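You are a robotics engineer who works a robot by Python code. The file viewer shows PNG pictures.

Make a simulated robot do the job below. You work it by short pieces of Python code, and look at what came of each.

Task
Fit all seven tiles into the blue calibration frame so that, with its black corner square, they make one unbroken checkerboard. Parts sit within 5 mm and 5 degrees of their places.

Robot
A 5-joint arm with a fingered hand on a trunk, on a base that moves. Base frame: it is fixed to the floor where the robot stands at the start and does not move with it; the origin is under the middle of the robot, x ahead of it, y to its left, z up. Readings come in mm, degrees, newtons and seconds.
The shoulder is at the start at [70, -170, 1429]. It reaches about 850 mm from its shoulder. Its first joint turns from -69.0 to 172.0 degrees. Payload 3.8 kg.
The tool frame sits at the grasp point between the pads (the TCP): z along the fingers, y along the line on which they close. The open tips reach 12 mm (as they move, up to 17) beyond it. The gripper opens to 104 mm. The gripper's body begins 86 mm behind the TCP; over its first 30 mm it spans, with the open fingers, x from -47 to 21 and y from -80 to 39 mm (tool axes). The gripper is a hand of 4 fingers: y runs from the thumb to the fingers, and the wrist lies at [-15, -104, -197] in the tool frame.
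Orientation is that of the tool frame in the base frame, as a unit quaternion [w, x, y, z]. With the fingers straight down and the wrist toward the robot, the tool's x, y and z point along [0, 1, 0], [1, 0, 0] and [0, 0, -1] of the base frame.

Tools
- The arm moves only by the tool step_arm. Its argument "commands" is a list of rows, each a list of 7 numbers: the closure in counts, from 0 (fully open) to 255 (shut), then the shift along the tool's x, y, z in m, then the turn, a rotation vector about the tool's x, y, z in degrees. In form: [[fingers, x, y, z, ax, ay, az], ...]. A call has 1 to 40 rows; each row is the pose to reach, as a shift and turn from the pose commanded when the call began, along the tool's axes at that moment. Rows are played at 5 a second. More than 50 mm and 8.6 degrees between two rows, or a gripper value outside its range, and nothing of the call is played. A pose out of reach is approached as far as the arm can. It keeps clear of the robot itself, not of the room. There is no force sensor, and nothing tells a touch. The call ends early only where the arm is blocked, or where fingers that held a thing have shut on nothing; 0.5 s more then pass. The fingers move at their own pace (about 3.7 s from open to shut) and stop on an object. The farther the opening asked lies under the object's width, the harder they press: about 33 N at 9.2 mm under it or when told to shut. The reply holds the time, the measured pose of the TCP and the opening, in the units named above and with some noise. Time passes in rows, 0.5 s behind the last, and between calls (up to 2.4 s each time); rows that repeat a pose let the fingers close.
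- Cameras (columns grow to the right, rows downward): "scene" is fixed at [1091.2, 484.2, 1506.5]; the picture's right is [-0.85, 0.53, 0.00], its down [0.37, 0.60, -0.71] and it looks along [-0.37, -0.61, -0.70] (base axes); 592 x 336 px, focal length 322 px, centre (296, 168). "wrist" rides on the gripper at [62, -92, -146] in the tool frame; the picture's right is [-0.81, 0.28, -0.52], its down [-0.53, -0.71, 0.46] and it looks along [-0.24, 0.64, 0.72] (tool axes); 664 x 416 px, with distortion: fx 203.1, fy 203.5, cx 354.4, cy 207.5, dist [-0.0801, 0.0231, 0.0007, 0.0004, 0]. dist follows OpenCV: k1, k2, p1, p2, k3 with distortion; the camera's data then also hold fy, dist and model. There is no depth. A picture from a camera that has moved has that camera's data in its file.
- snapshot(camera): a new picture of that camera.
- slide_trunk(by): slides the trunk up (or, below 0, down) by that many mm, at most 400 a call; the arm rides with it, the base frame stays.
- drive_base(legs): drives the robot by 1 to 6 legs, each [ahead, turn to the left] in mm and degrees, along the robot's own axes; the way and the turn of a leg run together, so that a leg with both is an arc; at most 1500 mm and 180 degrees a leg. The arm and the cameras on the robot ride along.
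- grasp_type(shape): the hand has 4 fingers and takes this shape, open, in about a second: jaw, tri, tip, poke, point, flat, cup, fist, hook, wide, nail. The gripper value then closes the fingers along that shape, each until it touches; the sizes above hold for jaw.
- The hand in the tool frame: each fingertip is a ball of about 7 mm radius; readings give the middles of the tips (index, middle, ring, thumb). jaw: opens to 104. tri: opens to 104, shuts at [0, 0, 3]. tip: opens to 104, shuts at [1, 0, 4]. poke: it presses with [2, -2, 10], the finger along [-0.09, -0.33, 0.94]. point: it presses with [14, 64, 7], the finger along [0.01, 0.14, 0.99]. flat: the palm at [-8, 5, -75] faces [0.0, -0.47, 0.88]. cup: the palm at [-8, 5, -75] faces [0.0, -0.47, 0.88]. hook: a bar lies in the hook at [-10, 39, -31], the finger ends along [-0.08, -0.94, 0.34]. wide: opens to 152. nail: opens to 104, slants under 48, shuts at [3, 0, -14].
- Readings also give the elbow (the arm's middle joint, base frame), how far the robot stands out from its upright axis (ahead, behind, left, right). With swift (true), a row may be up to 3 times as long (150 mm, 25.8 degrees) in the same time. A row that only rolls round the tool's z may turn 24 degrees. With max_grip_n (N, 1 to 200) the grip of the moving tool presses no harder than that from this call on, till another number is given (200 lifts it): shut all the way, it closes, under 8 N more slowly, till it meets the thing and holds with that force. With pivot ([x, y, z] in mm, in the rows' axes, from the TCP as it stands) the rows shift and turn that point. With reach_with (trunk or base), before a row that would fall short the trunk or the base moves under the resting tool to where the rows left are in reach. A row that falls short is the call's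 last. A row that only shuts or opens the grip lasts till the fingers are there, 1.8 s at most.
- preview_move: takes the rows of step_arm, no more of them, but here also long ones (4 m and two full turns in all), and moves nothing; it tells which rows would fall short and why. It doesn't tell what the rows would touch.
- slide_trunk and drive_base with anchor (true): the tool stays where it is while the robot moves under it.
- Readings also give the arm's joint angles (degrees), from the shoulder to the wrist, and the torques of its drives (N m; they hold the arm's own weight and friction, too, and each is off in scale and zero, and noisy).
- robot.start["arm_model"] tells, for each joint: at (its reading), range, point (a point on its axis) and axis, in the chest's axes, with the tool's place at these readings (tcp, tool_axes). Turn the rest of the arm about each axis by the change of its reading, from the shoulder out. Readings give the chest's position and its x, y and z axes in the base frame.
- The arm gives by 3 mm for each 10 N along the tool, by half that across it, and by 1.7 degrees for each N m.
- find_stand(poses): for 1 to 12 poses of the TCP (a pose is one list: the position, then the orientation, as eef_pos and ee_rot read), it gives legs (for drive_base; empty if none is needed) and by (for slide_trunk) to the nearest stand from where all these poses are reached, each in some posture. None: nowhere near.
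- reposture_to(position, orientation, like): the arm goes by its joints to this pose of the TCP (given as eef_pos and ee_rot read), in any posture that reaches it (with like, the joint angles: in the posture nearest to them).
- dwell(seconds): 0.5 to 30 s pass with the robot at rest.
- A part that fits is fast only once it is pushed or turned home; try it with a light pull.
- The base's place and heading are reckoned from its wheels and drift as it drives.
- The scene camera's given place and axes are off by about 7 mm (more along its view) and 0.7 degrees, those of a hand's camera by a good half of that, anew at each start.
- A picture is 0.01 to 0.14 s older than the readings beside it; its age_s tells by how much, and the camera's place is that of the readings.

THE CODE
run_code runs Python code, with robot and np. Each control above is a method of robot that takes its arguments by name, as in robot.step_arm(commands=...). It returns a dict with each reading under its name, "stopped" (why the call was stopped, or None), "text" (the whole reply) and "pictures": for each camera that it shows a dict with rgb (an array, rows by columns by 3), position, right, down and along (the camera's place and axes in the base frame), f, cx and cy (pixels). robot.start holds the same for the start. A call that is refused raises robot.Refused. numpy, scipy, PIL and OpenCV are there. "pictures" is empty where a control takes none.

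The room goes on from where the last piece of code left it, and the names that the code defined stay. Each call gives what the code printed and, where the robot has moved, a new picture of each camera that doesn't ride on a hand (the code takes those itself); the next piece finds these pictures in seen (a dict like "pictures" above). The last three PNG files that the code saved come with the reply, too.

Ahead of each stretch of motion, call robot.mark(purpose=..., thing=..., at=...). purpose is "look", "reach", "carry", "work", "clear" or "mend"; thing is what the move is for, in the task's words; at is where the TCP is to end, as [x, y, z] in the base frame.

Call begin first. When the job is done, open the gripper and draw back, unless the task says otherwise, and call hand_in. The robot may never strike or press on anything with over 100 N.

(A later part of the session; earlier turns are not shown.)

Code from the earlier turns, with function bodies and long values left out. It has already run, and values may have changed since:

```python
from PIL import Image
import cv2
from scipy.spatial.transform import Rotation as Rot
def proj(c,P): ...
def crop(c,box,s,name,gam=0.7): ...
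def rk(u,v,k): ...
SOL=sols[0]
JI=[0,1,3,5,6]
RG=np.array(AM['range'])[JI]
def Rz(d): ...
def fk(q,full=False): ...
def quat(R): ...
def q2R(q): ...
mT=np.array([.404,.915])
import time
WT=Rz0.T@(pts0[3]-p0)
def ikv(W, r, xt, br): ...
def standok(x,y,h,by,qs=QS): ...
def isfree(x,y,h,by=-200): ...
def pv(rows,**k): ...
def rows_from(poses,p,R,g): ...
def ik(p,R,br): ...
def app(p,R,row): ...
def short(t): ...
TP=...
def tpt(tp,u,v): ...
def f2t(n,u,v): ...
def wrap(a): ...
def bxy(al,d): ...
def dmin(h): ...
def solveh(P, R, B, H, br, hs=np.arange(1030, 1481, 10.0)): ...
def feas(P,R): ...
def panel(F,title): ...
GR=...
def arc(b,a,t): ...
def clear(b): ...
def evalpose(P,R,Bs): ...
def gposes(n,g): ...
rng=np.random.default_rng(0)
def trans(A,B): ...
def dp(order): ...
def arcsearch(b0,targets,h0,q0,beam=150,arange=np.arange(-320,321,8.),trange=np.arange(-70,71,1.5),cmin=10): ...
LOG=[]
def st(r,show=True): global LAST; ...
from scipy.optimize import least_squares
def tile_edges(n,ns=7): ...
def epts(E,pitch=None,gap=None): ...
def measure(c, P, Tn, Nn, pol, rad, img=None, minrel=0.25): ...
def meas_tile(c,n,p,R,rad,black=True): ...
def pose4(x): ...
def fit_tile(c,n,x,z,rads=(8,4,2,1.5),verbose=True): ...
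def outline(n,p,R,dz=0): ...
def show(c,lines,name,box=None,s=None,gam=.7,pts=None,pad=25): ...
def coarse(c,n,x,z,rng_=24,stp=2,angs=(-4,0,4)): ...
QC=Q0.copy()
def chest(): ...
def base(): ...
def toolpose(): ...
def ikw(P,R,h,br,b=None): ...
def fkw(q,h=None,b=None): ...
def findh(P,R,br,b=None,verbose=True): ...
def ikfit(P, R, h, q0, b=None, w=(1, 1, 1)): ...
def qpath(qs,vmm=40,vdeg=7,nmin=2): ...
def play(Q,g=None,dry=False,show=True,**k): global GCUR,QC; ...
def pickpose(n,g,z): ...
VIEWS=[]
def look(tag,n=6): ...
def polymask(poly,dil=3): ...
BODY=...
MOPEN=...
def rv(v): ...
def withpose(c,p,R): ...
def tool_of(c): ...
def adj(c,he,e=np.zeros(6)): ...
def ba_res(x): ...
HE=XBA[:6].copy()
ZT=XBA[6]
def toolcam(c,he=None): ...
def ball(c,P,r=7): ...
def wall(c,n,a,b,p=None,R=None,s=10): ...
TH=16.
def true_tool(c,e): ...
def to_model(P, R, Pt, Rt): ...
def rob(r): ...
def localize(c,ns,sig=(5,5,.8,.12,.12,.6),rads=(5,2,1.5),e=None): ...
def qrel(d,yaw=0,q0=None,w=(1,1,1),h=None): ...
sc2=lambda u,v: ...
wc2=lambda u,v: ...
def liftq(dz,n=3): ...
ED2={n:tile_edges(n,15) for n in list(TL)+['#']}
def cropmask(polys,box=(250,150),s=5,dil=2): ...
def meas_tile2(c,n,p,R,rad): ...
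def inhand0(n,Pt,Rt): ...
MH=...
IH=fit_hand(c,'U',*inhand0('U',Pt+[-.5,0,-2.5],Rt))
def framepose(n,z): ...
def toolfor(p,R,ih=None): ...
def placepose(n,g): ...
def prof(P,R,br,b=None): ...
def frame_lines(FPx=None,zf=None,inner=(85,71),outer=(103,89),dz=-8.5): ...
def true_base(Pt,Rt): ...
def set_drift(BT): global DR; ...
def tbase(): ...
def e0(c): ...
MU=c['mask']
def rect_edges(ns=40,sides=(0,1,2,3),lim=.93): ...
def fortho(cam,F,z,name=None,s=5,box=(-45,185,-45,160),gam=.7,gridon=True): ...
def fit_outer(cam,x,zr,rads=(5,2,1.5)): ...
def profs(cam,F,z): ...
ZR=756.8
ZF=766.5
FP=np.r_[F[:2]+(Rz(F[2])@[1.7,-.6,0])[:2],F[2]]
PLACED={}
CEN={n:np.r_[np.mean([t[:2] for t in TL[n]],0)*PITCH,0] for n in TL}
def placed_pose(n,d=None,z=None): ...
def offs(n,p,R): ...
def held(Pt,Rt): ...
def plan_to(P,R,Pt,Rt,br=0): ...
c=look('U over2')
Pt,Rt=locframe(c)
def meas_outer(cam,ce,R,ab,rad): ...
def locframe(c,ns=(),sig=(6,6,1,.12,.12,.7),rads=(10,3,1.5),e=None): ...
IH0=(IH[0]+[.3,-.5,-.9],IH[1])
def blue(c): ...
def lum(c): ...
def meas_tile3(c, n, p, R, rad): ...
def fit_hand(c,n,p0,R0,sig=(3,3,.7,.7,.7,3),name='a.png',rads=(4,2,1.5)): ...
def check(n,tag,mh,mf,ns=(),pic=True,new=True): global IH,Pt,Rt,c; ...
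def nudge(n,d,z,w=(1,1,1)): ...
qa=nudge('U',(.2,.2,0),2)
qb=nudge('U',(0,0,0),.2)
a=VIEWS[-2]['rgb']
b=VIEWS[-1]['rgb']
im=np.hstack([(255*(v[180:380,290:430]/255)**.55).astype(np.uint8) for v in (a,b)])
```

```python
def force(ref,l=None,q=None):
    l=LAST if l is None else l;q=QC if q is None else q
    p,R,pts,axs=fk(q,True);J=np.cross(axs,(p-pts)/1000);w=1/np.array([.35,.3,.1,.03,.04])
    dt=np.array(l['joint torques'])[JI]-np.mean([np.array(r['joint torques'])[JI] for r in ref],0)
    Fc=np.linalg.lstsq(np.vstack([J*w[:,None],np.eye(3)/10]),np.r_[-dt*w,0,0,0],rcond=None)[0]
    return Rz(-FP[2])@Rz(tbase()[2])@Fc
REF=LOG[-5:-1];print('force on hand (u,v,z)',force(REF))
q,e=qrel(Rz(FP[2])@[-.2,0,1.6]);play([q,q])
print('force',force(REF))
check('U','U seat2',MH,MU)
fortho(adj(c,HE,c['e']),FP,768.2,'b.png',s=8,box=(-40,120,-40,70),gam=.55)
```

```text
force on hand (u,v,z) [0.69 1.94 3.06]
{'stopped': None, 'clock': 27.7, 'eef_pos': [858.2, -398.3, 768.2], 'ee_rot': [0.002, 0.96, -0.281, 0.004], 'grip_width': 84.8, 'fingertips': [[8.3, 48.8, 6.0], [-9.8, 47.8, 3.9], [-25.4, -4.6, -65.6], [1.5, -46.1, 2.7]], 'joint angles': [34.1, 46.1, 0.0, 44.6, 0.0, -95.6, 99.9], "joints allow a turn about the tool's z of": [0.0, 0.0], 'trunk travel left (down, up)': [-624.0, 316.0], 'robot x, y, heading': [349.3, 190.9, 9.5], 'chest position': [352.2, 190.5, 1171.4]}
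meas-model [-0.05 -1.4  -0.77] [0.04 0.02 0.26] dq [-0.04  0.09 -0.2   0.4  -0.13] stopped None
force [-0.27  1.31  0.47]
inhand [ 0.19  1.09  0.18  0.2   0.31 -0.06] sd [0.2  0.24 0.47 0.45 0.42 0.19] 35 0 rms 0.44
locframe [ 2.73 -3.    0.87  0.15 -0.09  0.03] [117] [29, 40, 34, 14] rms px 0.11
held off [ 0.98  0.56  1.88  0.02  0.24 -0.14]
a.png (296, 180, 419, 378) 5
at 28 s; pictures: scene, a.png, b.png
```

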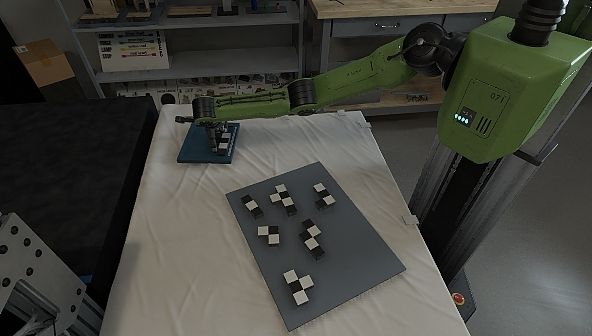

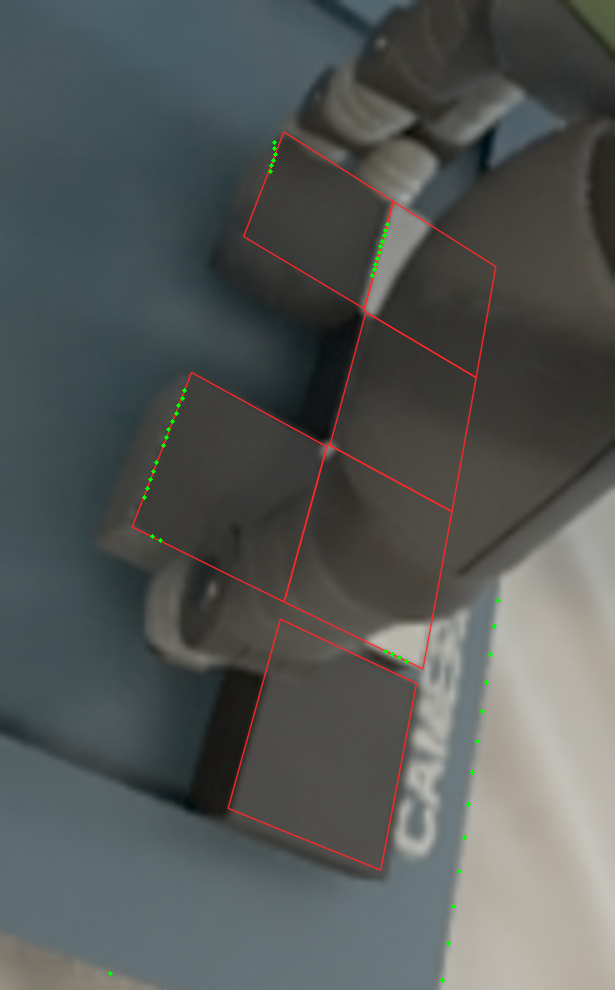

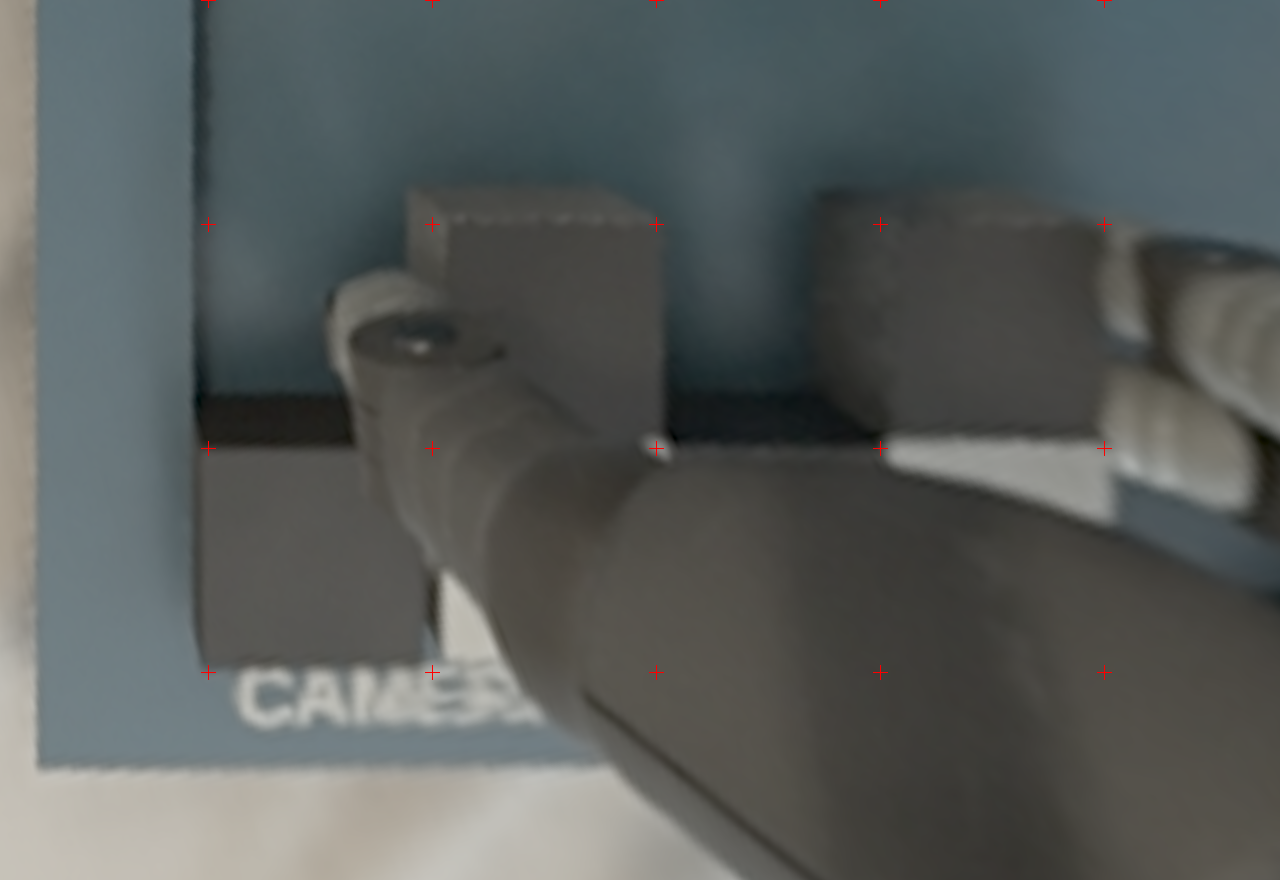

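```python
q,e=qrel(Rz(FP[2])@[-1.3,0,.4]);play([q,q],show=False)
print('force',force(REF))
check('U','U seat3',MH,MU)
fortho(adj(c,HE,c['e']),FP,768.2,'b.png',s=8,box=(-40,120,-40,70),gam=.55)
```

```text
meas-model [-0.85 -2.   -1.27] [0.02 0.06 0.24] dq [-0.14  0.05 -0.12  0.28 -0.09] stopped None
force [1.2  1.12 0.13]
inhand [ 0.1   1.1   0.25  0.27  0.39 -0.1 ] sd [0.19 0.2  0.44 0.41 0.37 0.19] 35 0 rms 0.52
locframe [ 1.75 -2.38 -0.34  0.16 -0.05 -0.03] [117] [29, 40, 35, 13] rms px 0.1
held off [-0.15 -0.08  1.78  0.17  0.32 -0.11]
a.png (297, 180, 419, 376) 5
at 28 s; pictures: scene, a.png, b.png
```

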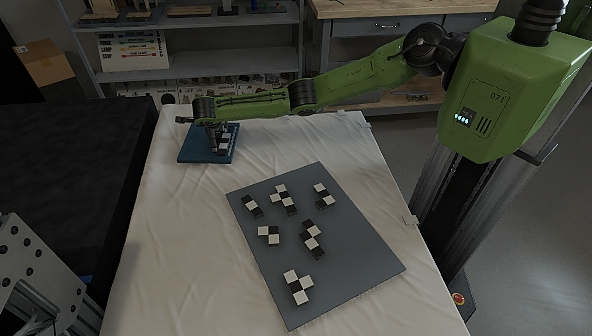

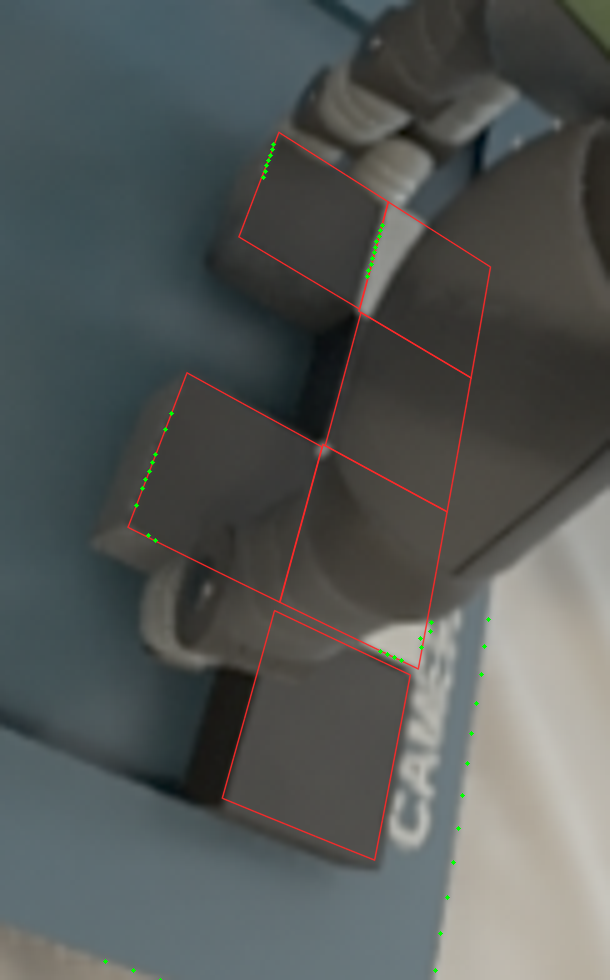

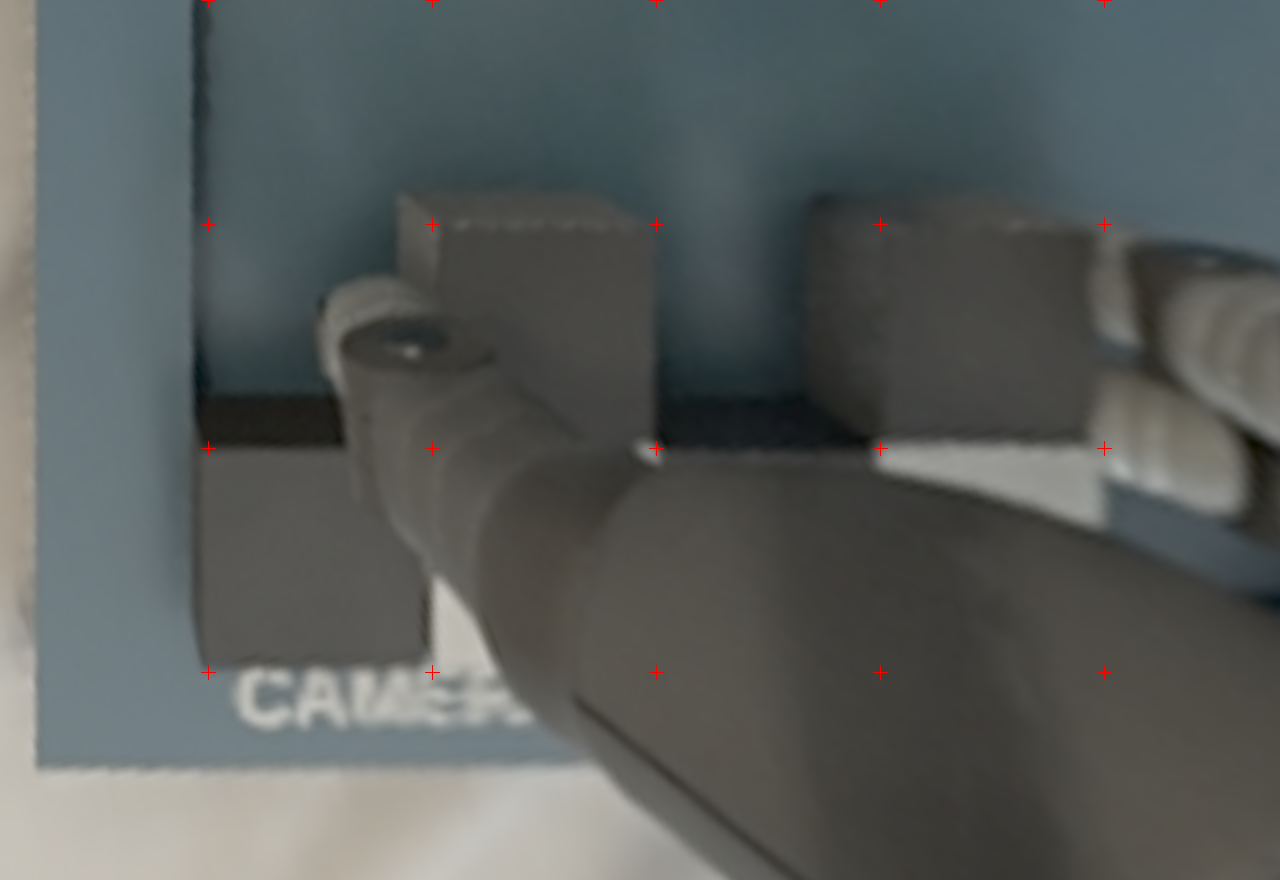

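```python
def mark(purpose,thing,P): robot.mark(purpose=purpose,thing=thing,at=[float(round(a)) for a in P])
def release(g,dz=70,nopen=2):
    qs=[QC]*nopen;q=QC;z0=0
    for z in (6,16,34,55,dz):
        q,e=qrel([0,0,z-z0],q0=q);qs.append(q);z0=z
    return play(qs,g=g)
mark('clear','U-shaped tile',toolpose()[0]+[0,0,70])
release(22)
c=look('U done',8);c['mask']=MOPEN|MH
Pt,Rt=locframe(c)
fortho(adj(c,HE,c['e']),FP,768.2,'b.png',gam=.55)
```

```text
{'stopped': None, 'clock': 31.1, 'eef_pos': [859.4, -397.9, 837.3], 'ee_rot': [0.009, 0.958, -0.286, -0.005], 'grip_width': 96.5, 'fingertips': [[9.3, 50.3, 5.5], [-8.5, 54.2, 3.6], [-24.9, -6.7, -55.4], [0.5, -55.6, 2.5]], 'joint angles': [35.9, 49.4, 0.0, 53.9, 0.0, -107.3, 96.4], "joints allow a turn about the tool's z of": [0.0, 0.0], 'trunk travel left (down, up)': [-624.0, 316.0], 'robot x, y, heading': [349.2, 190.9, 9.5], 'chest position': [352.2, 190.4, 1171.4]}
meas-model [ 0.39 -2.05 -2.07] [ 0.2  -0.12  0.07] dq [ 0.11 -0.04 -0.3   0.26 -0.04] stopped None
locframe [ 1.93 -3.24 -1.13  0.19 -0.06  0.01] [112] [29, 40, 35, 8] rms px 0.13
at 31 s; pictures: scene, b.png
```

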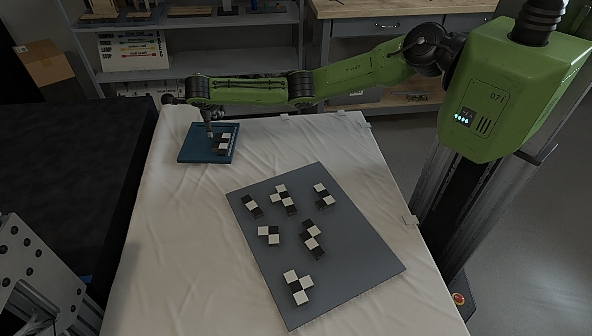

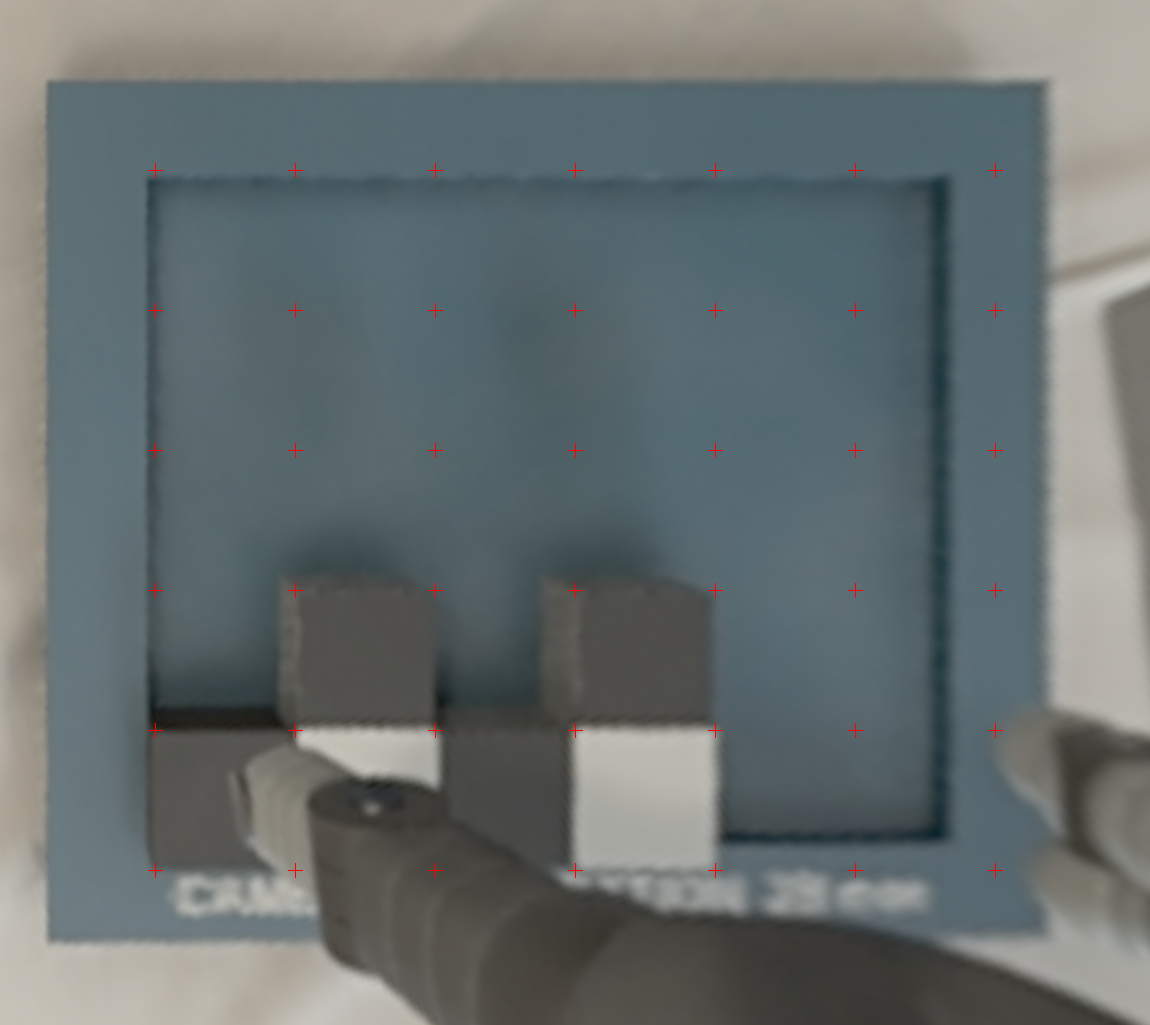

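```python
def fit_placed(c,n,d0=None,freez=False,rads=(2.5,1.5),tilt=False):
    cam=adj(c,HE,c['e']);x=np.r_[PLACED.get(n,(0,0,0)) if d0 is None else d0,ZF,0,0]
    def ps(x):
        p,R=placed_pose(n,x[:3],x[3]);T=rv(Rz(FP[2])@[x[4],x[5],0]);return p+R@CEN[n]-T@R@CEN[n],T@R
    occ=set([(0,0)]).union(*[SOL[m][3] for m in PLACED if m!=n]);k,a,b=SOL[n][:3]
    if n=='I':k,a,b=3,5,3
    for rad in rads:
        E,m,nn=meas_tile2(cam,n,*ps(x),rad)
        nb=np.array([rk(e[0]+.5*e[2],e[1]+.5*e[3],k) for e in E]).reshape(-1,2).round().astype(int)+[a,b]
        keep=np.array([not(e[4]==1 and e[5]==0 and tuple(t) in occ) for e,t in zip(E,nb)],bool);E,m,nn=E[keep],m[keep],nn[keep]
        def f(x):
            p,R=ps(x);return np.r_[rob(((proj(cam,epts(E)@R.T+p)-m)*nn).sum(1)/.3),(x[3]-ZF)/(10 if freez else .01),x[4:]/(5 if tilt else .01),x[:3]/5]
        r=least_squares(f,x);x=r.x
    print(n,'placed',x,'sd',np.sqrt(np.diag(np.linalg.inv(r.jac.T@r.jac))),len(E),np.sqrt(np.mean(r.fun**2)).round(2));return x
ZF=768.
fit_placed(c,'U',freez=True);fit_placed(c,'U')
for v in VIEWS:
    if v['tag'] in('U over','U low','U seat3','U done'):
        cam=adj(v,HE,v['e']);pu,pvv=profs(cam,FP,ZR)
        print(v['tag'],'u',[pu(60,115,*a) for a in [(-40,-28,-1),(-18,-10,-1),(144,153,-1),(151,159,1),(168,180,1)]],'v',pvv(-25,10,-40,-29,-1),pvv(112,140,-18,-11,-1),pvv(112,140,-16,-8,1),pvv(-5,140,120,130,1),pvv(-5,140,140,152,1),'cam',Rz(-FP[2])@(cam['position']-[*FP[:2],ZR]))
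```

```text
U placed [  0.77  -0.5   -0.07 767.11   0.     0.  ] sd [0.41 0.28 0.14 0.72 0.01 0.01] 82 0.36
U placed [  0.28  -0.17  -0.01 768.     0.     0.  ] sd [0.07 0.08 0.13 0.01 0.01 0.01] 81 0.41
U over u [-35.8, -14.9, 149.3, 155.2, 176.0] v -35.1 -17.6 -13.7 126.1 147.1 cam [-31.15  81.25 201.22]
U low u [-35.8, -14.9, 148.4, 155.2, 176.0] v -35.0 -13.7 -10.2 127.1 147.1 cam [-32.33  88.18 173.58]
U seat3 u [-35.8, -14.9, 147.8, 155.2, 176.0] v -35.1 -14.3 -8.1 126.1 147.0 cam [-34.33  86.76 159.52]
U done u [-35.9, -14.8, 149.8, 155.2, 176.0] v -35.0 -14.7 -11.1 126.4 147.0 cam [-37.43  90.44 227.68]
at 31 s; pictures: none, as the robot has not moved
```

```python
ZF=767.8;PLACED['U']=np.array([.3,-.15,0])
set_drift(true_base(Pt,Rt)[0]);DRF=DR.copy();print(tbase())
def evalpose(P,R,Bs):
    best=np.full(len(Bs),1e9);info=np.zeros((len(Bs),9))
    for br in (0,1):
        q,res,ok,hs=solveh(P,R,Bs[:,:2],Bs[:,2],br,hs=np.arange(1020,1441,10.))
        cross=ok[:,1:]&ok[:,:-1]&(res[:,1:]*res[:,:-1]<=0)
        lim=((q>RG[:,0]+[2,2,20,2,2])&(q<RG[:,1]-2)).all(-1)
        rb=np.minimum(np.where(lim,res,-99).max(1),-np.where(lim,res,99).min(1))
        sens=np.abs(res[:,1:]-res[:,:-1])/10;qq=q[:,1:];mg=np.minimum(qq-RG[:,0],RG[:,1]-qq)
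        cost=np.maximum(0,42-qq[...,2])**2*.5+(np.maximum(0,13-mg)**2).sum(-1)*1.5+np.maximum(0,.03-sens)*3000+np.maximum(0,sens-.12)*600+np.maximum(0,3.5-rb)[:,None]*25
        cost=np.where(cross,cost,1e9);j=cost.argmin(1);i=np.arange(len(Bs));c=cost[i,j]
        u=c<best;best[u]=c[u];info[u]=np.c_[hs[j+1],np.full(len(Bs),br),qq[i,j],sens[i,j],rb][u]
    return best,info
P,R=pickpose('L',GR['L'][0],766.5);findh(P,R,0,tbase());prof(P,R,0,tbase())
H=arcsearch(tbase(),[(P,R),placepose('L',GR['L'][0]),pickpose('T',GR['T'][1],766),placepose('T',GR['T'][1])],1171,QC,beam=80)
```

```text
[353.99 185.54   9.51]
findh [(np.float64(1185.3097587490388), array([-30.81,  18.69, 142.98, -76.95,  27.18]), np.float64(-0.052703415924199096))]
[(1120, 5.1, 153), (1140, 3.13, 150), (1160, 1.55, 147), (1180, 0.29, 143), (1200, -0.71, 140), (1220, -1.51, 136), (1240, -2.14, 132), (1260, -2.63, 128), (1280, -3.03, 124), (1300, -3.34, 120), (1320, -3.6, 116), (1340, -3.8, 112), (1360, -3.96, 107), (1380, -4.09, 102), (1400, -4.19, 97), (1420, -4.27, 92), (1440, -4.33, 86)]
none
at 31 s; pictures: none, as the robot has not moved
```

```python
AL,D,HH=np.meshgrid(np.arange(320,761,10.),np.arange(0,200,5.),np.arange(-56,71,2.),indexing='ij')
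BS=np.c_[bxy(AL.ravel(),D.ravel()),HH.ravel()];c1,c2=clear(BS);m=(c1>=8)&(c2>=25);BS=BS[m];CB=np.maximum(0,25-c1[m])*3+np.maximum(0,60-c2[m])
def beststand(P,R,tag='',k=1):
    W=np.array(P)+R@WT; hr=np.radians(BS[:,2]);m=np.hypot(W[0]-BS[:,0]-70*np.cos(hr)-169*np.sin(hr),W[1]-BS[:,1]-70*np.sin(hr)+169*np.cos(hr))<615
    B=BS[m];c,info=evalpose(P,R,B);c=c+CB[m]
    for br in (0,1):
        cc=np.where(info[:,1]==br,c,1e9)
        for i in np.argsort(cc)[:k]:
            if cc[i]<1e8: print(tag,(cc<1e8).sum(),round(c[i]),B[i].round(),'al',round(B[i,:2]@mT+181),np.round(clear(B[i])),info[i])
for n in 'LTNVIY':
    for g in GR[n]: beststand(*placepose(n,g),f'{n}{g}')
```

```text
L(-121, 0.5, 3.05) 425 17 [395. 174.  14.] al 500 [25. 75.] [1160.      0.     37.35   48.25   38.76  -94.87   99.66    0.07    3.01]
L(-31, 0.95, 3) 96 160 [410. 135. -38.] al 470 [53. 61.] [1160.      0.     51.27   -3.53   43.44  -57.83   -3.72    0.      0.22]
L(-31, 0.95, 3) 91 151 [555. 301. -22.] al 680 [ 18. 257.] [1030.      1.    -59.74  134.89   65.29   15.92  143.45    0.11    1.01]
T(-31, 3.95, 3.5) 1 310 [403.  94. -50.] al 430 [13. 25.] [1080.      0.     65.42  -12.11   29.32  -58.51   -8.37    0.01    0.13]
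T(-31, 3.95, 3.5) 83 142 [522. 227. -20.] al 600 [ 14. 177.] [1040.      1.    -60.23  131.59   64.24   15.91  141.85    0.13    2.47]
T(-121, 4, 4.05) 50 99 [388. 145.  14.] al 470 [20. 44.] [1030.      0.     45.63   59.49   41.11 -102.14   86.61    0.05    0.75]
N(-31, 1.85, 3.5) 60 155 [420. 120. -42.] al 460 [28. 64.] [1150.      0.     54.66   -6.14   38.37  -56.34   -5.92    0.01    0.36]
N(-31, 1.85, 3.5) 35 172 [538. 275. -20.] al 650 [ 19. 227.] [1030.      1.    -60.85  133.88   62.24   17.48  144.18    0.11    1.06]
N(-121, 1, 4.05) 68 103 [395. 174.  18.] al 500 [16. 81.] [1040.      0.     45.02   58.95   40.32 -103.44   90.51    0.04    0.61]
V(-31, 3.92, 0.5) 1695 47 [321. 130.  40.] al 430 [23. 60.] [1290.      0.    -54.04   61.36   44.01    4.95  122.04    0.18    3.49]
V(-31, 3.92, 0.5) 2564 22 [509. 234. -28.] al 600 [ 28. 169.] [1050.      1.    -55.8   136.3    81.17    5.1   139.75    0.12    3.42]
I(-121, 5, 2.05) 1106 0 [427. 171.   0.] al 510 [29. 91.] [1190.      0.     32.19   44.71   45.28  -89.49   93.57    0.08    4.46]
Y(-31, 2.2, 1.5) 477 121 [415. 133. -46.] al 470 [28. 70.] [1190.      0.     45.3    -8.26   48.43  -57.43   -9.76    0.01    0.94]
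Y(-31, 2.2, 1.5) 985 47 [546. 294. -24.] al 670 [ 27. 246.] [1050.      1.    -58.16  131.41   71.19   11.88  138.25    0.13    3.53]
at 31 s; pictures: none, as the robot has not moved
```

```python
for n,g in [('L',GR['L'][0]),('T',GR['T'][1]),('N',GR['N'][1]),('T',GR['T'][0]),('N',GR['N'][0])]:
    for al,be in [(3,0),(-3,0),(0,7),(0,-7)]:
        P,R=placepose(n,g);beststand(P,R@rv([al,be,0]),f'{n}{g[0]} a{al} b{be}')
```

```text
L-121 a3 b0 460 19 [409. 168.  10.] al 500 [20. 70.] [1190.      0.     37.32   43.63   39.28  -92.57  100.19    0.08    3.7 ]
L-121 a-3 b0 403 20 [382. 169.  18.] al 490 [26. 71.] [1150.      0.     36.36   51.14   36.91  -95.36  100.79    0.09    3.22]
L-121 a0 b7 1065 0 [391. 165.  12.] al 490 [30. 64.] [1190.      0.     31.64   44.46   45.75  -91.32  107.8     0.08    4.17]
L-121 a0 b-7 90 105 [400. 161.  16.] al 490 [11. 67.] [1140.      0.     40.51   50.25   35.67 -100.56   94.14    0.07    1.8 ]
T-121 a3 b0 63 93 [401. 150.  10.] al 480 [20. 51.] [1040.      0.     47.51   56.1    41.9  -101.81   85.52    0.04    0.75]
T-121 a-3 b0 50 110 [401. 150.  14.] al 480 [10. 54.] [1120.      0.     39.1    55.38   33.17  -90.67   92.95    0.09    2.65]
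T-121 a0 b7 343 16 [405. 159.   8.] al 490 [25. 62.] [1150.      0.     37.62   49.61   37.94  -85.08   97.86    0.08    3.25]
N-121 a3 b0 90 73 [387. 167.  18.] al 490 [21. 71.] [1030.      0.     48.5    58.86   39.01 -103.95   89.3     0.06    1.41]
N-121 a-3 b0 59 112 [369. 153.  24.] al 470 [18. 66.] [1030.      0.     43.53   62.69   37.52 -103.74   92.37    0.04    0.44]
N-121 a0 b7 371 17 [396. 163.  14.] al 490 [20. 64.] [1160.      0.     36.01   48.72   39.47  -89.22  104.12    0.08    3.73]
T-31 a-3 b0 35 242 [399.  96. -50.] al 430 [18. 27.] [1060.      0.     63.22  -12.37   36.74  -60.82   -8.67    0.      0.03]
T-31 a-3 b0 654 78 [510. 200. -20.] al 570 [ 14. 147.] [1050.      1.    -58.13  131.9    73.45    5.73  141.89    0.13    3.52]
T-31 a0 b7 80 313 [314.  90.  38.] al 390 [16. 32.] [1210.      0.    -54.05   72.26   37.27   17.42  133.37    0.44    1.32]
T-31 a0 b7 1554 26 [455. 137. -16.] al 490 [29. 69.] [1050.      1.    -56.88  133.18   76.73    7.24  150.48    0.13    3.62]
T-31 a0 b-7 65 177 [376. 106. -30.] al 430 [93. 29.] [1150.      0.     52.82    7.15   42.03  -57.72   -4.37    0.01    0.38]
N-31 a3 b0 34 214 [433. 136. -46.] al 480 [13. 80.] [1050.      0.     64.31   -8.9    39.27  -70.05   -6.89    0.      0.  ]
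N-31 a-3 b0 109 152 [407. 114. -40.] al 450 [43. 61.] [1160.      0.     52.02   -5.05   40.66  -52.89   -4.88    0.01    0.34]
N-31 a-3 b0 422 96 [513. 243. -18.] al 610 [ 24. 188.] [1050.      1.    -59.69  133.17   71.21    6.15  144.89    0.12    2.52]
N-31 a0 b7 54 308 [330. 126.  40.] al 430 [13. 54.] [1210.      0.    -54.27   71.94   36.72   17.    134.75    0.42    0.9 ]
N-31 a0 b7 1386 36 [480. 181. -16.] al 540 [ 24. 119.] [1050.      1.    -57.28  134.45   77.01    6.68  151.78    0.12    3.32]
N-31 a0 b-7 261 120 [448.  96. -24.] al 450 [37. 26.] [1290.      0.     32.21   10.53   51.46  -47.47    3.19    0.02    1.3 ]
at 31 s; pictures: none, as the robot has not moved
```

```python
def PK(n,g,be=7,z=766.5): P,R=pickpose(n,g,z);return P,R@rv([0,be,0])
def PLc(n,g,be=7): P,R=placepose(n,g);return P,R@rv([0,be,0])
AL,D,HH=np.meshgrid(np.arange(320,761,10.),np.arange(0,280,5.),np.arange(-40,71,2.),indexing='ij')
BS=np.c_[bxy(AL.ravel(),D.ravel()),HH.ravel()];c1,c2=clear(BS);m=(c1>=10)&(c2>=30);BS=BS[m];CB=np.maximum(0,28-c1[m])*4+np.maximum(0,60-c2[m])
def cand(P,R):
    W=np.array(P)+R@WT; hr=np.radians(BS[:,2]);m=np.hypot(W[0]-BS[:,0]-70*np.cos(hr)-169*np.sin(hr),W[1]-BS[:,1]-70*np.sin(hr)+169*np.cos(hr))<615
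    B=BS[m];c,info=evalpose(P,R,B);c=c+CB[m];m=c<1e8;return B[m],c[m]*1.7,info[m]
t=time.time();CAND={}
for n in 'LTNVIY':
    for g in GR[n]:
        CAND[n,g,'pick']=cand(*PK(n,g));CAND[n,g,'place']=cand(*PLc(n,g));print(n,g,len(CAND[n,g,'pick'][0]),len(CAND[n,g,'place'][0]))
print(time.time()-t)
def dp(order,skip=0):
    st_=[(n,GR[n][i],w) for n,i in order for w in ('pick','place')][skip:]
    A=tbase()[None];IA=np.r_[chest()[0][2],0,QC,0][None];J=np.zeros(1);back=[];sets=[]
    for k in st_:
        B,c,info=CAND[k]
        if len(B)>5000:
            i=rng.choice(len(B),5000,replace=False,p=(w:=np.exp(-c/150))/w.sum());B,c,info=B[i],c[i],info[i]
        M=J[:,None]+trans(A,B)+.7*np.abs(IA[:,None,0]-info[None,:,0])+np.abs(IA[:,None,2:7]-info[None,:,2:7]).max(-1)
        back.append(M.argmin(0));J=M.min(0)+c;A=B;IA=info;sets.append((B,c,info))
    i=J.argmin();print('total',J[i]);out=[]
    for s in range(len(st_)-1,-1,-1):
        out.append((st_[s],sets[s][0][i],sets[s][1][i],sets[s][2][i]));i=back[s][i]
    for k,b,c,info in out[::-1]: print(k[0],k[1][0],k[2],b.round(),'al',round(b[:2]@mT+181),np.round(clear(b)),round(c),info.round(2))
    return out[::-1]
P1=dp([('L',0),('N',1),('T',0),('V',0),('I',0)])
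P2=dp([('L',0),('T',1),('N',0),('V',0),('I',0)])
P3=dp([('L',0),('T',1),('I',0),('N',0),('V',0)])
```

```text
L (-121, 0.5, 3.05) 19978 925
L (-31, 0.95, 3) 7903 1784
T (-31, 3.95, 3.5) 18781 1391
T (-121, 4, 4.05) 5299 243
N (-31, 1.85, 3.5) 19966 1227
N (-121, 1, 4.05) 8703 310
V (-31, 3.92, 0.5) 19078 9183
I (-121, 5, 2.05) 33108 1815
Y (-31, 2.2, 1.5) 102 6042
44.689395904541016
total 3261.3484556372337
L -121 pick [345. 185.  18.] al 490 [66. 82.] 204 [1230.      0.    -42.87   35.23  134.31  -56.7    55.5     0.02    0.8 ]
L -121 place [381. 192.  14.] al 510 [45. 90.] 21 [1170.      0.     36.45   48.17   37.02  -87.06  104.32    0.09    4.13]
N -121 pick [282. 115.  58.] al 400 [28. 64.] 0 [1360.      0.     -4.76   25.85   80.09 -102.28  144.51    0.09    3.7 ]
N -121 place [394. 197.  16.] al 520 [31. 98.] 111 [1130.      0.     41.14   53.65   30.95  -85.12   99.35    0.1     3.34]
T -31 pick [333. 169.  38.] al 470 [31. 97.] 0 [1210.      0.     -4.85   24.63  114.76  -80.48   55.27    0.07   10.18]
T -31 place [430. 192.  -8.] al 530 [ 54. 118.] 168 [1040.      1.    -59.52  123.2    58.52   20.51  147.26    0.17    3.24]
V -31 pick [385. 190.  14.] al 510 [40. 88.] 79 [1040.      1.    -40.71  127.86  114.38   16.4    94.58    0.17    2.84]
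V -31 place [390. 188. -16.] al 510 [109. 104.] 43 [1050.      1.    -56.56  132.13   76.43    7.76  149.42    0.13    3.87]
I -121 pick [395. 185.   2.] al 510 [ 59. 109.] 58 [1070.      1.    -47.33  133.62  121.67  -22.21  135.47    0.18    7.84]
I -121 place [390. 188.   2.] al 510 [ 64. 113.] 0 [1160.      0.     34.4    47.3    44.37  -85.75   96.43    0.07    3.61]
total 3112.8026928737745
L -121 pick [314. 177.  22.] al 470 [83. 76.] 110 [1250.      0.    -40.29   35.76  128.54  -54.78   58.82    0.02    1.72]
L -121 place [385. 201.  14.] al 520 [45. 99.] 37 [1170.      0.     36.77   48.88   35.36  -85.61  103.62    0.1     4.89]
T -121 pick [281. 126.  60.] al 410 [31. 81.] 5 [1320.      0.     18.32   28.98   55.12 -102.48  142.29    0.08    3.4 ]
T -121 place [413. 177.   8.] al 510 [25. 80.] 100 [1150.      0.     39.96   50.65   32.49  -81.11   95.89    0.1     3.59]
N -31 pick [408. 179.   0.] al 510 [ 49. 105.] 9 [1230.      0.    -17.34  -11.11  125.4   -71.57   -6.33    0.03    3.35]
N -31 place [454. 170. -14.] al 520 [ 39. 101.] 83 [1050.      1.    -58.44  135.46   75.26    6.86  154.47    0.12    3.44]
V -31 pick [387. 167.  16.] al 490 [26. 68.] 79 [1050.      1.    -42.23  128.15  116.38   12.26   95.64    0.18    3.58]
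V -31 place [387. 167. -16.] al 490 [104.  84.] 45 [1060.      1.    -56.77  133.39   80.51    3.54  150.68    0.13    3.86]
I -121 pick [360. 168.   6.] al 480 [74. 96.] 49 [1070.      1.    -47.82  133.79  117.97  -20.84  138.79    0.17    8.44]
I -121 place [360. 168.   6.] al 480 [74. 96.] 6 [1170.      0.     35.45   47.8    39.28  -83.78   98.71    0.09    4.49]
total 3124.530054818768
L -121 pick [328. 182.  20.] al 480 [77. 80.] 143 [1250.      0.    -40.83   34.13  129.29  -54.21   55.75    0.02    1.38]
L -121 place [385. 201.  14.] al 520 [45. 99.] 37 [1170.      0.     36.77   48.88   35.36  -85.61  103.62    0.1     4.89]
T -121 pick [281. 126.  60.] al 410 [31. 81.] 5 [1320.      0.     18.32   28.98   55.12 -102.48  142.29    0.08    3.4 ]
T -121 place [408. 179.   8.] al 510 [30. 82.] 101 [1110.      0.     40.68   52.77   38.16  -87.2    93.92    0.05    1.41]
I -121 pick [408. 179.   2.] al 510 [44. 98.] 72 [1070.      1.    -46.55  132.08  124.86  -24.86  134.05    0.19    9.43]
I -121 place [404. 181.   0.] al 510 [ 54. 109.] 0 [1170.      0.     31.82   45.55   48.91  -87.29   97.4     0.07    3.91]
N -31 pick [404. 181.   0.] al 510 [ 54. 109.] 2 [1220.      0.    -16.05  -10.79  126.55  -73.99   -5.92    0.03    3.5 ]
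N -31 place [431. 181. -12.] al 520 [ 59. 105.] 179 [1040.      1.    -59.86  135.15   68.92   11.46  155.9     0.11    2.18]
V -31 pick [399. 183.  14.] al 510 [25. 84.] 86 [1050.      1.    -41.7   127.28  117.27   12.92   93.63    0.19    4.74]
V -31 place [404. 181. -18.] al 510 [99. 99.] 26 [1050.      1.    -55.81  133.59   79.64    5.88  149.23    0.13    3.52]
at 31 s; pictures: none, as the robot has not moved
```

```python
H=arcsearch(tbase(),[PK('L',GR['L'][0]),PLc('L',GR['L'][0]),PK('T',GR['T'][1]),PLc('T',GR['T'][1])],1171,QC,beam=100,arange=np.arange(-200,201,5.))
```

```text
cost 1037
(np.float64(-20.0), np.float64(9.5)) [334.6 180.6  19. ] al 481 clear 72 78 [1250.      0.    -40.66   32.01  129.86  -54.5    52.89    0.02    1.42]
(np.float64(65.0), np.float64(-7.0)) [397.2 198.   12. ] al 523 clear 38 98 [1180.      0.     34.34   47.07   39.72  -87.14  104.59    0.09    4.97]
(np.float64(-155.0), np.float64(50.0)) [277.3 107.6  62. ] al 392 clear 25 70 [1330.      0.     21.07   28.79   48.46  -99.15  143.16    0.08    4.02]
(np.float64(200.0), np.float64(-55.0)) [435.9 216.6   7. ] al 555 clear 22 122 [1110.      0.     43.2    54.79   31.05  -80.99   90.28    0.08    2.37]
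at 31 s; pictures: none, as the robot has not moved
```

```python
def hnow(): return 1429.5-882-LAST['trunk travel left (down, up)'][0]
def hoverq(P,R,h,q,dz,b):
    for z in np.linspace(0,dz,5): q,e=ikfit(np.array(P)+[0,0,z],R,h,q,b,w=(2,2,1))
    print('hover ori err',e);return q
def pathinfo(Q,h=None):
    h=hnow() if h is None else h;b=tbase()
    A=np.array([np.r_[fkw(q,h,b)[0],fk(q,True)[2][2][2]+h,fk(q,True)[2][3][2]+h,np.degrees(np.arccos(-fk(q)[1][2,2]))] for q in Q]);return A
P,R=PK('L',GR['L'][0]);mark('reach','L-shaped tile',P)
st(robot.drive_base(legs=[[-20,9.5]]),False);print(tbase())
prof(P,R,0,tbase());s=findh(P,R,0,tbase())
h=float(np.clip(s[0][0] if s else 1260,1235,1290));q,e=ikfit(P,R,h,H[0][5][2:7],tbase());print(h,q,e)
st(robot.slide_trunk(by=h-hnow()),False)
qh=hoverq(P,R,h,q,50,tbase());Q=qpath([qh]);A=pathinfo(Q);print(A.round())
if A[:,2].min()>805:
    play(Q,g=85);c=look('L hover');crop(c,(0,0,664,416),2,'a.png')
```

```text
[334.1  180.    19.04]
[(1120, 3.38, 152), (1140, 3.36, 149), (1160, 2.7, 146), (1180, 1.95, 142), (1200, 1.26, 139), (1220, 0.67, 135), (1240, 0.18, 131), (1260, -0.22, 127), (1280, -0.53, 123), (1300, -0.78, 119), (1320, -0.98, 115), (1340, -1.13, 110), (1360, -1.24, 106), (1380, -1.33, 101), (1400, -1.39, 96), (1420, -1.42, 91), (1440, -1.44, 85)]
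findh [(np.float64(1248.58308655166), array([-40.6 ,  32.19, 130.23, -54.94,  53.08]), np.float64(-0.020117783727760418))]
1248.58308655166 [-40.58  32.08 130.11 -54.84  52.98] [-0.    0.   -0.   -0.01 -0.    0.  ]
hover ori err [-0.   -0.   -0.   -0.64 -0.11  0.46]
[[ 935. -312.  912. 1082. 1106.    2.]
 [ 938. -307.  903. 1072. 1094.    4.]
 [ 940. -299.  892. 1059. 1079.    5.]
 [ 941. -288.  880. 1048. 1064.    7.]
 [ 939. -275.  868. 1038. 1049.    8.]
 [ 935. -260.  855. 1029. 1035.    8.]
 [ 929. -243.  843. 1022. 1022.    9.]
 [ 921. -224.  831. 1015. 1011.    9.]
 [ 909. -204.  820. 1010. 1000.    9.]
 [ 895. -182.  810. 1006.  991.    9.]
 [ 877. -158.  801. 1004.  984.    8.]
 [ 857. -134.  794. 1003.  979.    7.]
 [ 834. -109.  789. 1005.  977.    6.]
 [ 808.  -82.  787. 1008.  978.    4.]
 [ 780.  -56.  788. 1013.  981.    3.]
 [ 751.  -31.  793. 1019.  987.    2.]
 [ 723.   -7.  802. 1027.  996.    4.]
 [ 701.   11.  811. 1035. 1005.    6.]
 [ 690.   20.  816. 1039. 1009.    7.]]
at 34 s; pictures: scene
```

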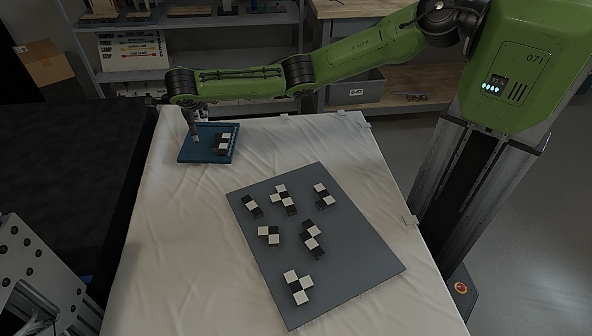

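```python
def swing(qa,qb,zmin=815,n=7,h=None,lin=True):
    h=hnow() if h is None else h;za,zb=fk(qa)[0][2]+h,fk(qb)[0][2]+h;out=[]
    for s in np.linspace(0,1,n+1)[1:-1]:
        q0=qa+(qb-qa)*s;zt=max(zmin,za+(zb-za)*s)
        f=lambda q:np.r_[(q-q0)*.2,(fk(q)[0][2]+h-zt)*(1 if fk(q)[0][2]+h<zt else .1),max(0,np.degrees(np.arccos(-fk(q)[1][2,2]))-12)*.3]
        out.append(least_squares(f,np.clip(q0,RG[:,0]+2.1,RG[:,1]-2.1),bounds=(RG[:,0]+2,RG[:,1]-2)).x)
    return out+[qb]
Q=qpath(swing(QC,qh));A=pathinfo(Q);print(A.round())
if A[:,2].min()>805:
    play(Q,g=85);c=look('L hover');crop(c,(0,0,664,416),2,'a.png')
```

```text
[[ 936. -313.  914. 1083. 1108.    2.]
 [ 941. -310.  910. 1074. 1100.    4.]
 [ 946. -303.  904. 1064. 1090.    6.]
 [ 949. -295.  899. 1056. 1080.    8.]
 [ 952. -283.  893. 1048. 1071.    9.]
 [ 953. -269.  888. 1041. 1062.   11.]
 [ 952. -251.  882. 1035. 1054.   12.]
 [ 950. -230.  877. 1030. 1047.   12.]
 [ 944. -207.  871. 1025. 1040.   13.]
 [ 936. -182.  866. 1021. 1035.   13.]
 [ 924. -156.  860. 1018. 1029.   13.]
 [ 909. -129.  855. 1016. 1024.   13.]
 [ 890. -100.  849. 1015. 1020.   12.]
 [ 864.  -72.  843. 1014. 1016.   11.]
 [ 836.  -45.  838. 1014. 1014.   10.]
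 [ 805.  -22.  833. 1016. 1012.    9.]
 [ 770.   -4.  827. 1020. 1010.    8.]
 [ 734.    9.  822. 1027. 1009.    7.]
 [ 704.   17.  818. 1035. 1009.    7.]
 [ 690.   20.  816. 1039. 1009.    7.]]
{'stopped': None, 'clock': 38.5, 'eef_pos': [686.8, 24.7, 816.0], 'ee_rot': [-0.037, 0.727, 0.684, 0.048], 'grip_width': 71.1, 'fingertips': [[8.0, 41.9, 3.4], [-9.6, 42.2, 3.9], [-24.9, -6.7, -55.4], [-0.5, -43.3, 2.7]], 'joint angles': [-42.6, 40.3, 0.0, 139.8, 0.0, -62.7, 61.5], "joints allow a turn about the tool's z of": [0.0, 0.0], 'trunk travel left (down, up)': [-701.0, 239.0], 'robot x, y, heading': [331.9, 184.4, 18.8], 'chest position': [334.1, 185.0, 1249.0]}
meas-model [-0.69  0.33 -0.92] [ 0.02 -0.1   0.05] dq [ 0.18 -0.11  0.   -0.01 -0.16] stopped None
at 38 s; pictures: scene, a.png
```

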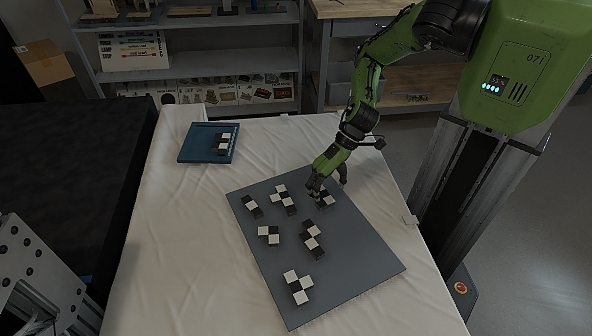

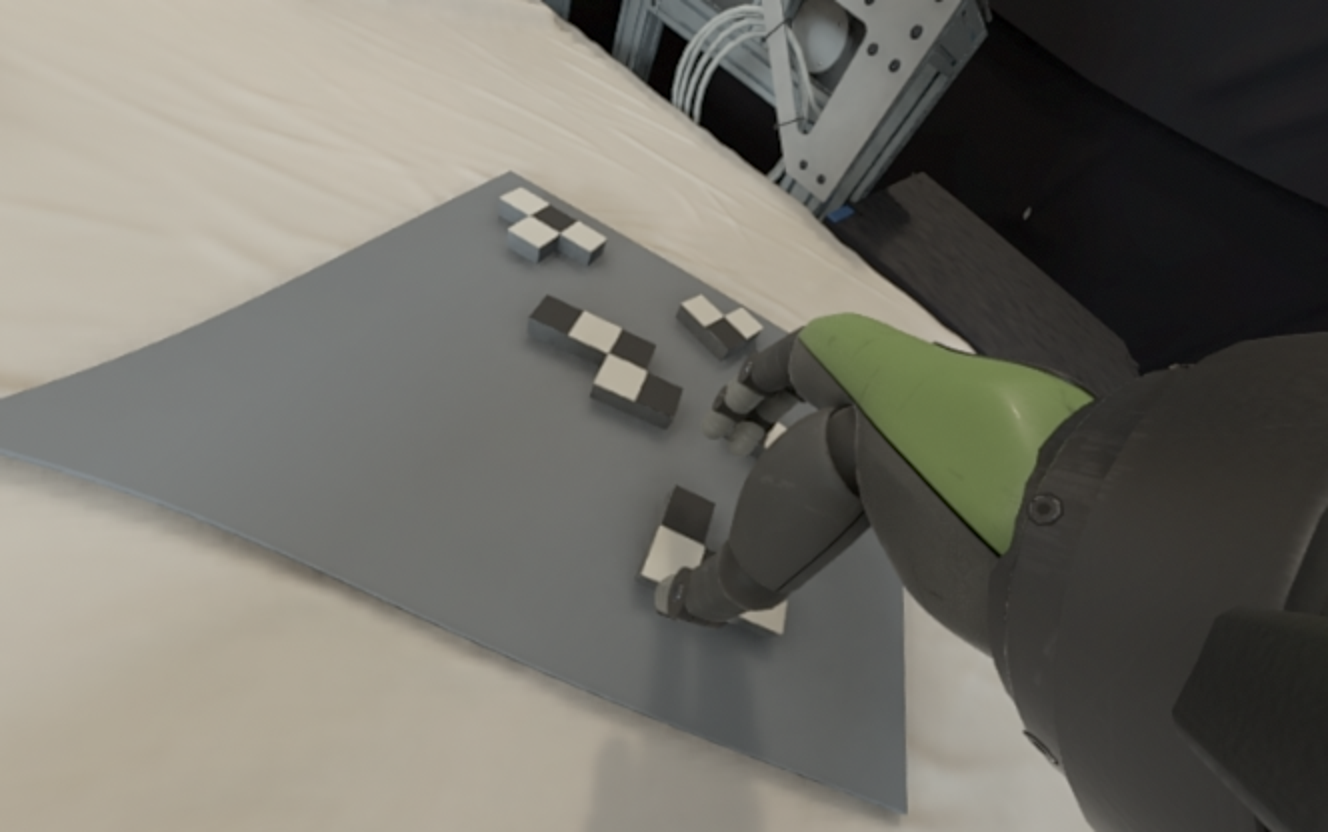

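```python
def handmask(c,dil=1):
    tc=toolcam(c);ft=np.array(c['st']['fingertips']);uv=proj(tc,ft);m=polymask(BODY).astype(np.uint8)
    def hull(cs):
        t=np.linspace(0,2*np.pi,24);pts=np.vstack([np.c_[x+r*np.cos(t),y+r*np.sin(t)] for x,y,r in cs]);cv2.fillConvexPoly(m,cv2.convexHull(pts.round().astype(np.int32)),1)
    t=uv[3];j=t+[11,-4 if ft[3,1]<-50 else 3]
    hull([(*t,11),(*j,14)]);hull([(*j,14),(375,287,18)]);hull([(378,284,20),(396,254,31),(415,225,24),(425,255,10)])
    hull([(*uv[0],7),(*uv[1],7),(372,190,9),(400,175,10),(400,195,8)])
    return cv2.dilate(m,np.ones((2*dil+1,2*dil+1),np.uint8))>0
def tilemask(c,n,ih,dil=2):
    tc=toolcam(c);m=np.zeros((416,664),np.uint8)
    for a,b in zip(outline(n,*ih),outline(n,*ih,-TH)): cv2.fillConvexPoly(m,cv2.convexHull(proj(tc,np.vstack([a,b])).round().astype(np.int32)),1)
    return cv2.dilate(m,np.ones((2*dil+1,2*dil+1),np.uint8))>0
def locmat(c,ns,pic=None,rads=(7,3,1.5)):
    global Pt,Rt
    c['mask']=handmask(c);Pt,Rt=localize(c,ns,sig=(15,15,1,.2,.2,1.5),rads=rads,e=e0(c));set_drift(true_base(Pt,Rt)[0])
    if pic:
        cam=adj(c,HE,c['e']);cam['rgb']=c['rgb']*np.where(c['mask'][...,None],[1,1,.6],1);show(cam,sum([outline(n,*pose4([*TP[n],ZT])) for n in ns],[]),pic)
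def tile_in_view(c,n):
    cam=adj(c,HE,c['e']);x=fit_tile(cam,n,TP[n],ZT,rads=(2,1.5),verbose=False);print(n,'vs map',x-TP[n]);return x
def descend(P,R,zs=(25,10,3,0,0),w=(2,2,1)):
    Pm,Rm=to_model(P,R,Pt,Rt);qs=[];q=QC
    for z in zs: q,e=ikfit(Pm+[0,0,z],Rm,None,q,w=w);qs.append(q)
    print('move',Pm-fkw(QC)[0],'final err',e);return qs
locmat(c,'LNTV','a.png');TP['L']=tile_in_view(c,'L');print(DR)
GR['L'][0]=(-121,.5,3.02)
P,R=PK('L',GR['L'][0],z=765.3);qs=descend(P,R,(38,22,9,2,0))
```

```text
loc [ 1.69 -0.6  -0.6   0.01  0.02 -0.14] {'L': 43, 'N': 98, 'T': 91, 'V': 56} rms 0.46
a.png (224, 68, 418, 341) 4
L vs map [-0.09  0.01  0.06]
[ 1.43  0.94 -0.07]
move [  0.98  -5.61 -50.22] final err [-0.    0.   -0.   -0.08 -0.03  0.1 ]
at 38 s; pictures: a.png
```

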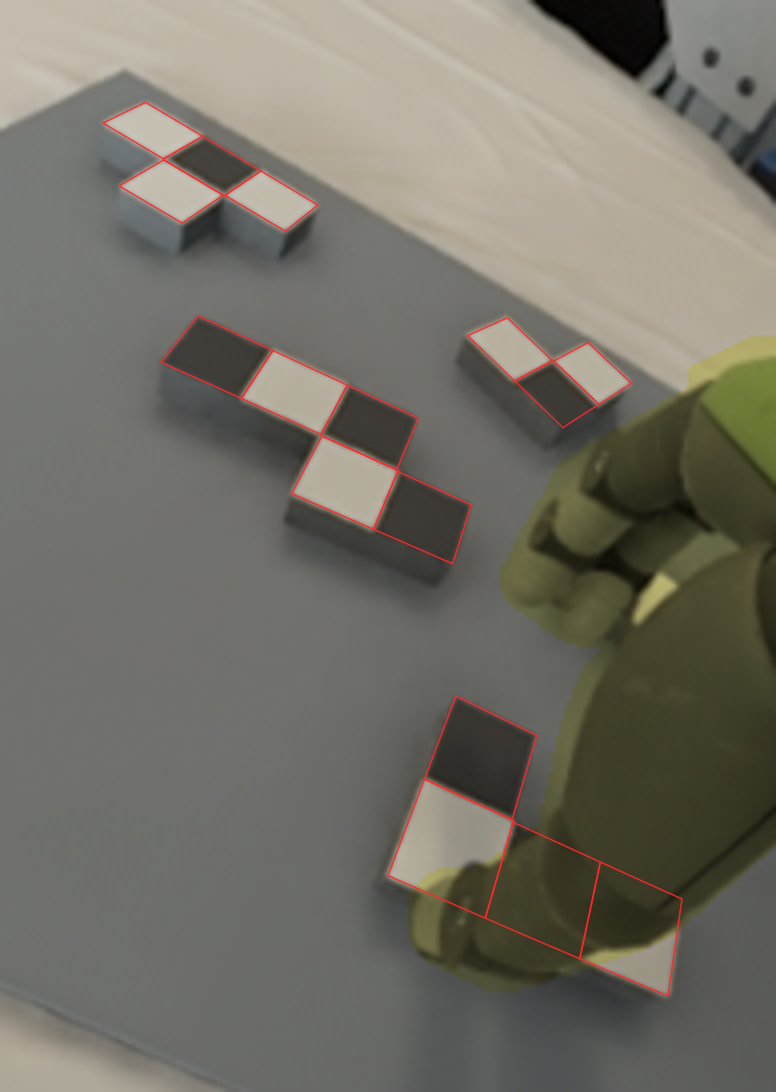

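```python
play(qs,show=False);c=look('L down');locmat(c,'LNTV','a.png',rads=(3,1.5));print('err tool axes',R.T@(Pt-P),Pt-P,Rot.from_matrix(R.T@Rt).as_rotvec(degrees=True))
```

```text
meas-model [-0.97 -0.46 -0.29] [ 0.2  -0.14  0.08] dq [-0.09  0.26 -0.09  0.39  0.29] stopped None
loc [ 1.5  -0.15 -0.28  0.1   0.07 -0.21] {'L': 16, 'N': 91, 'T': 84, 'V': 50} rms 0.45
a.png (224, 34, 442, 333) 3
err tool axes [-0.62 -0.19 -0.13] [-0.23 -0.62  0.05] [-0.14  0.15  0.07]
at 40 s; pictures: scene, a.png
```

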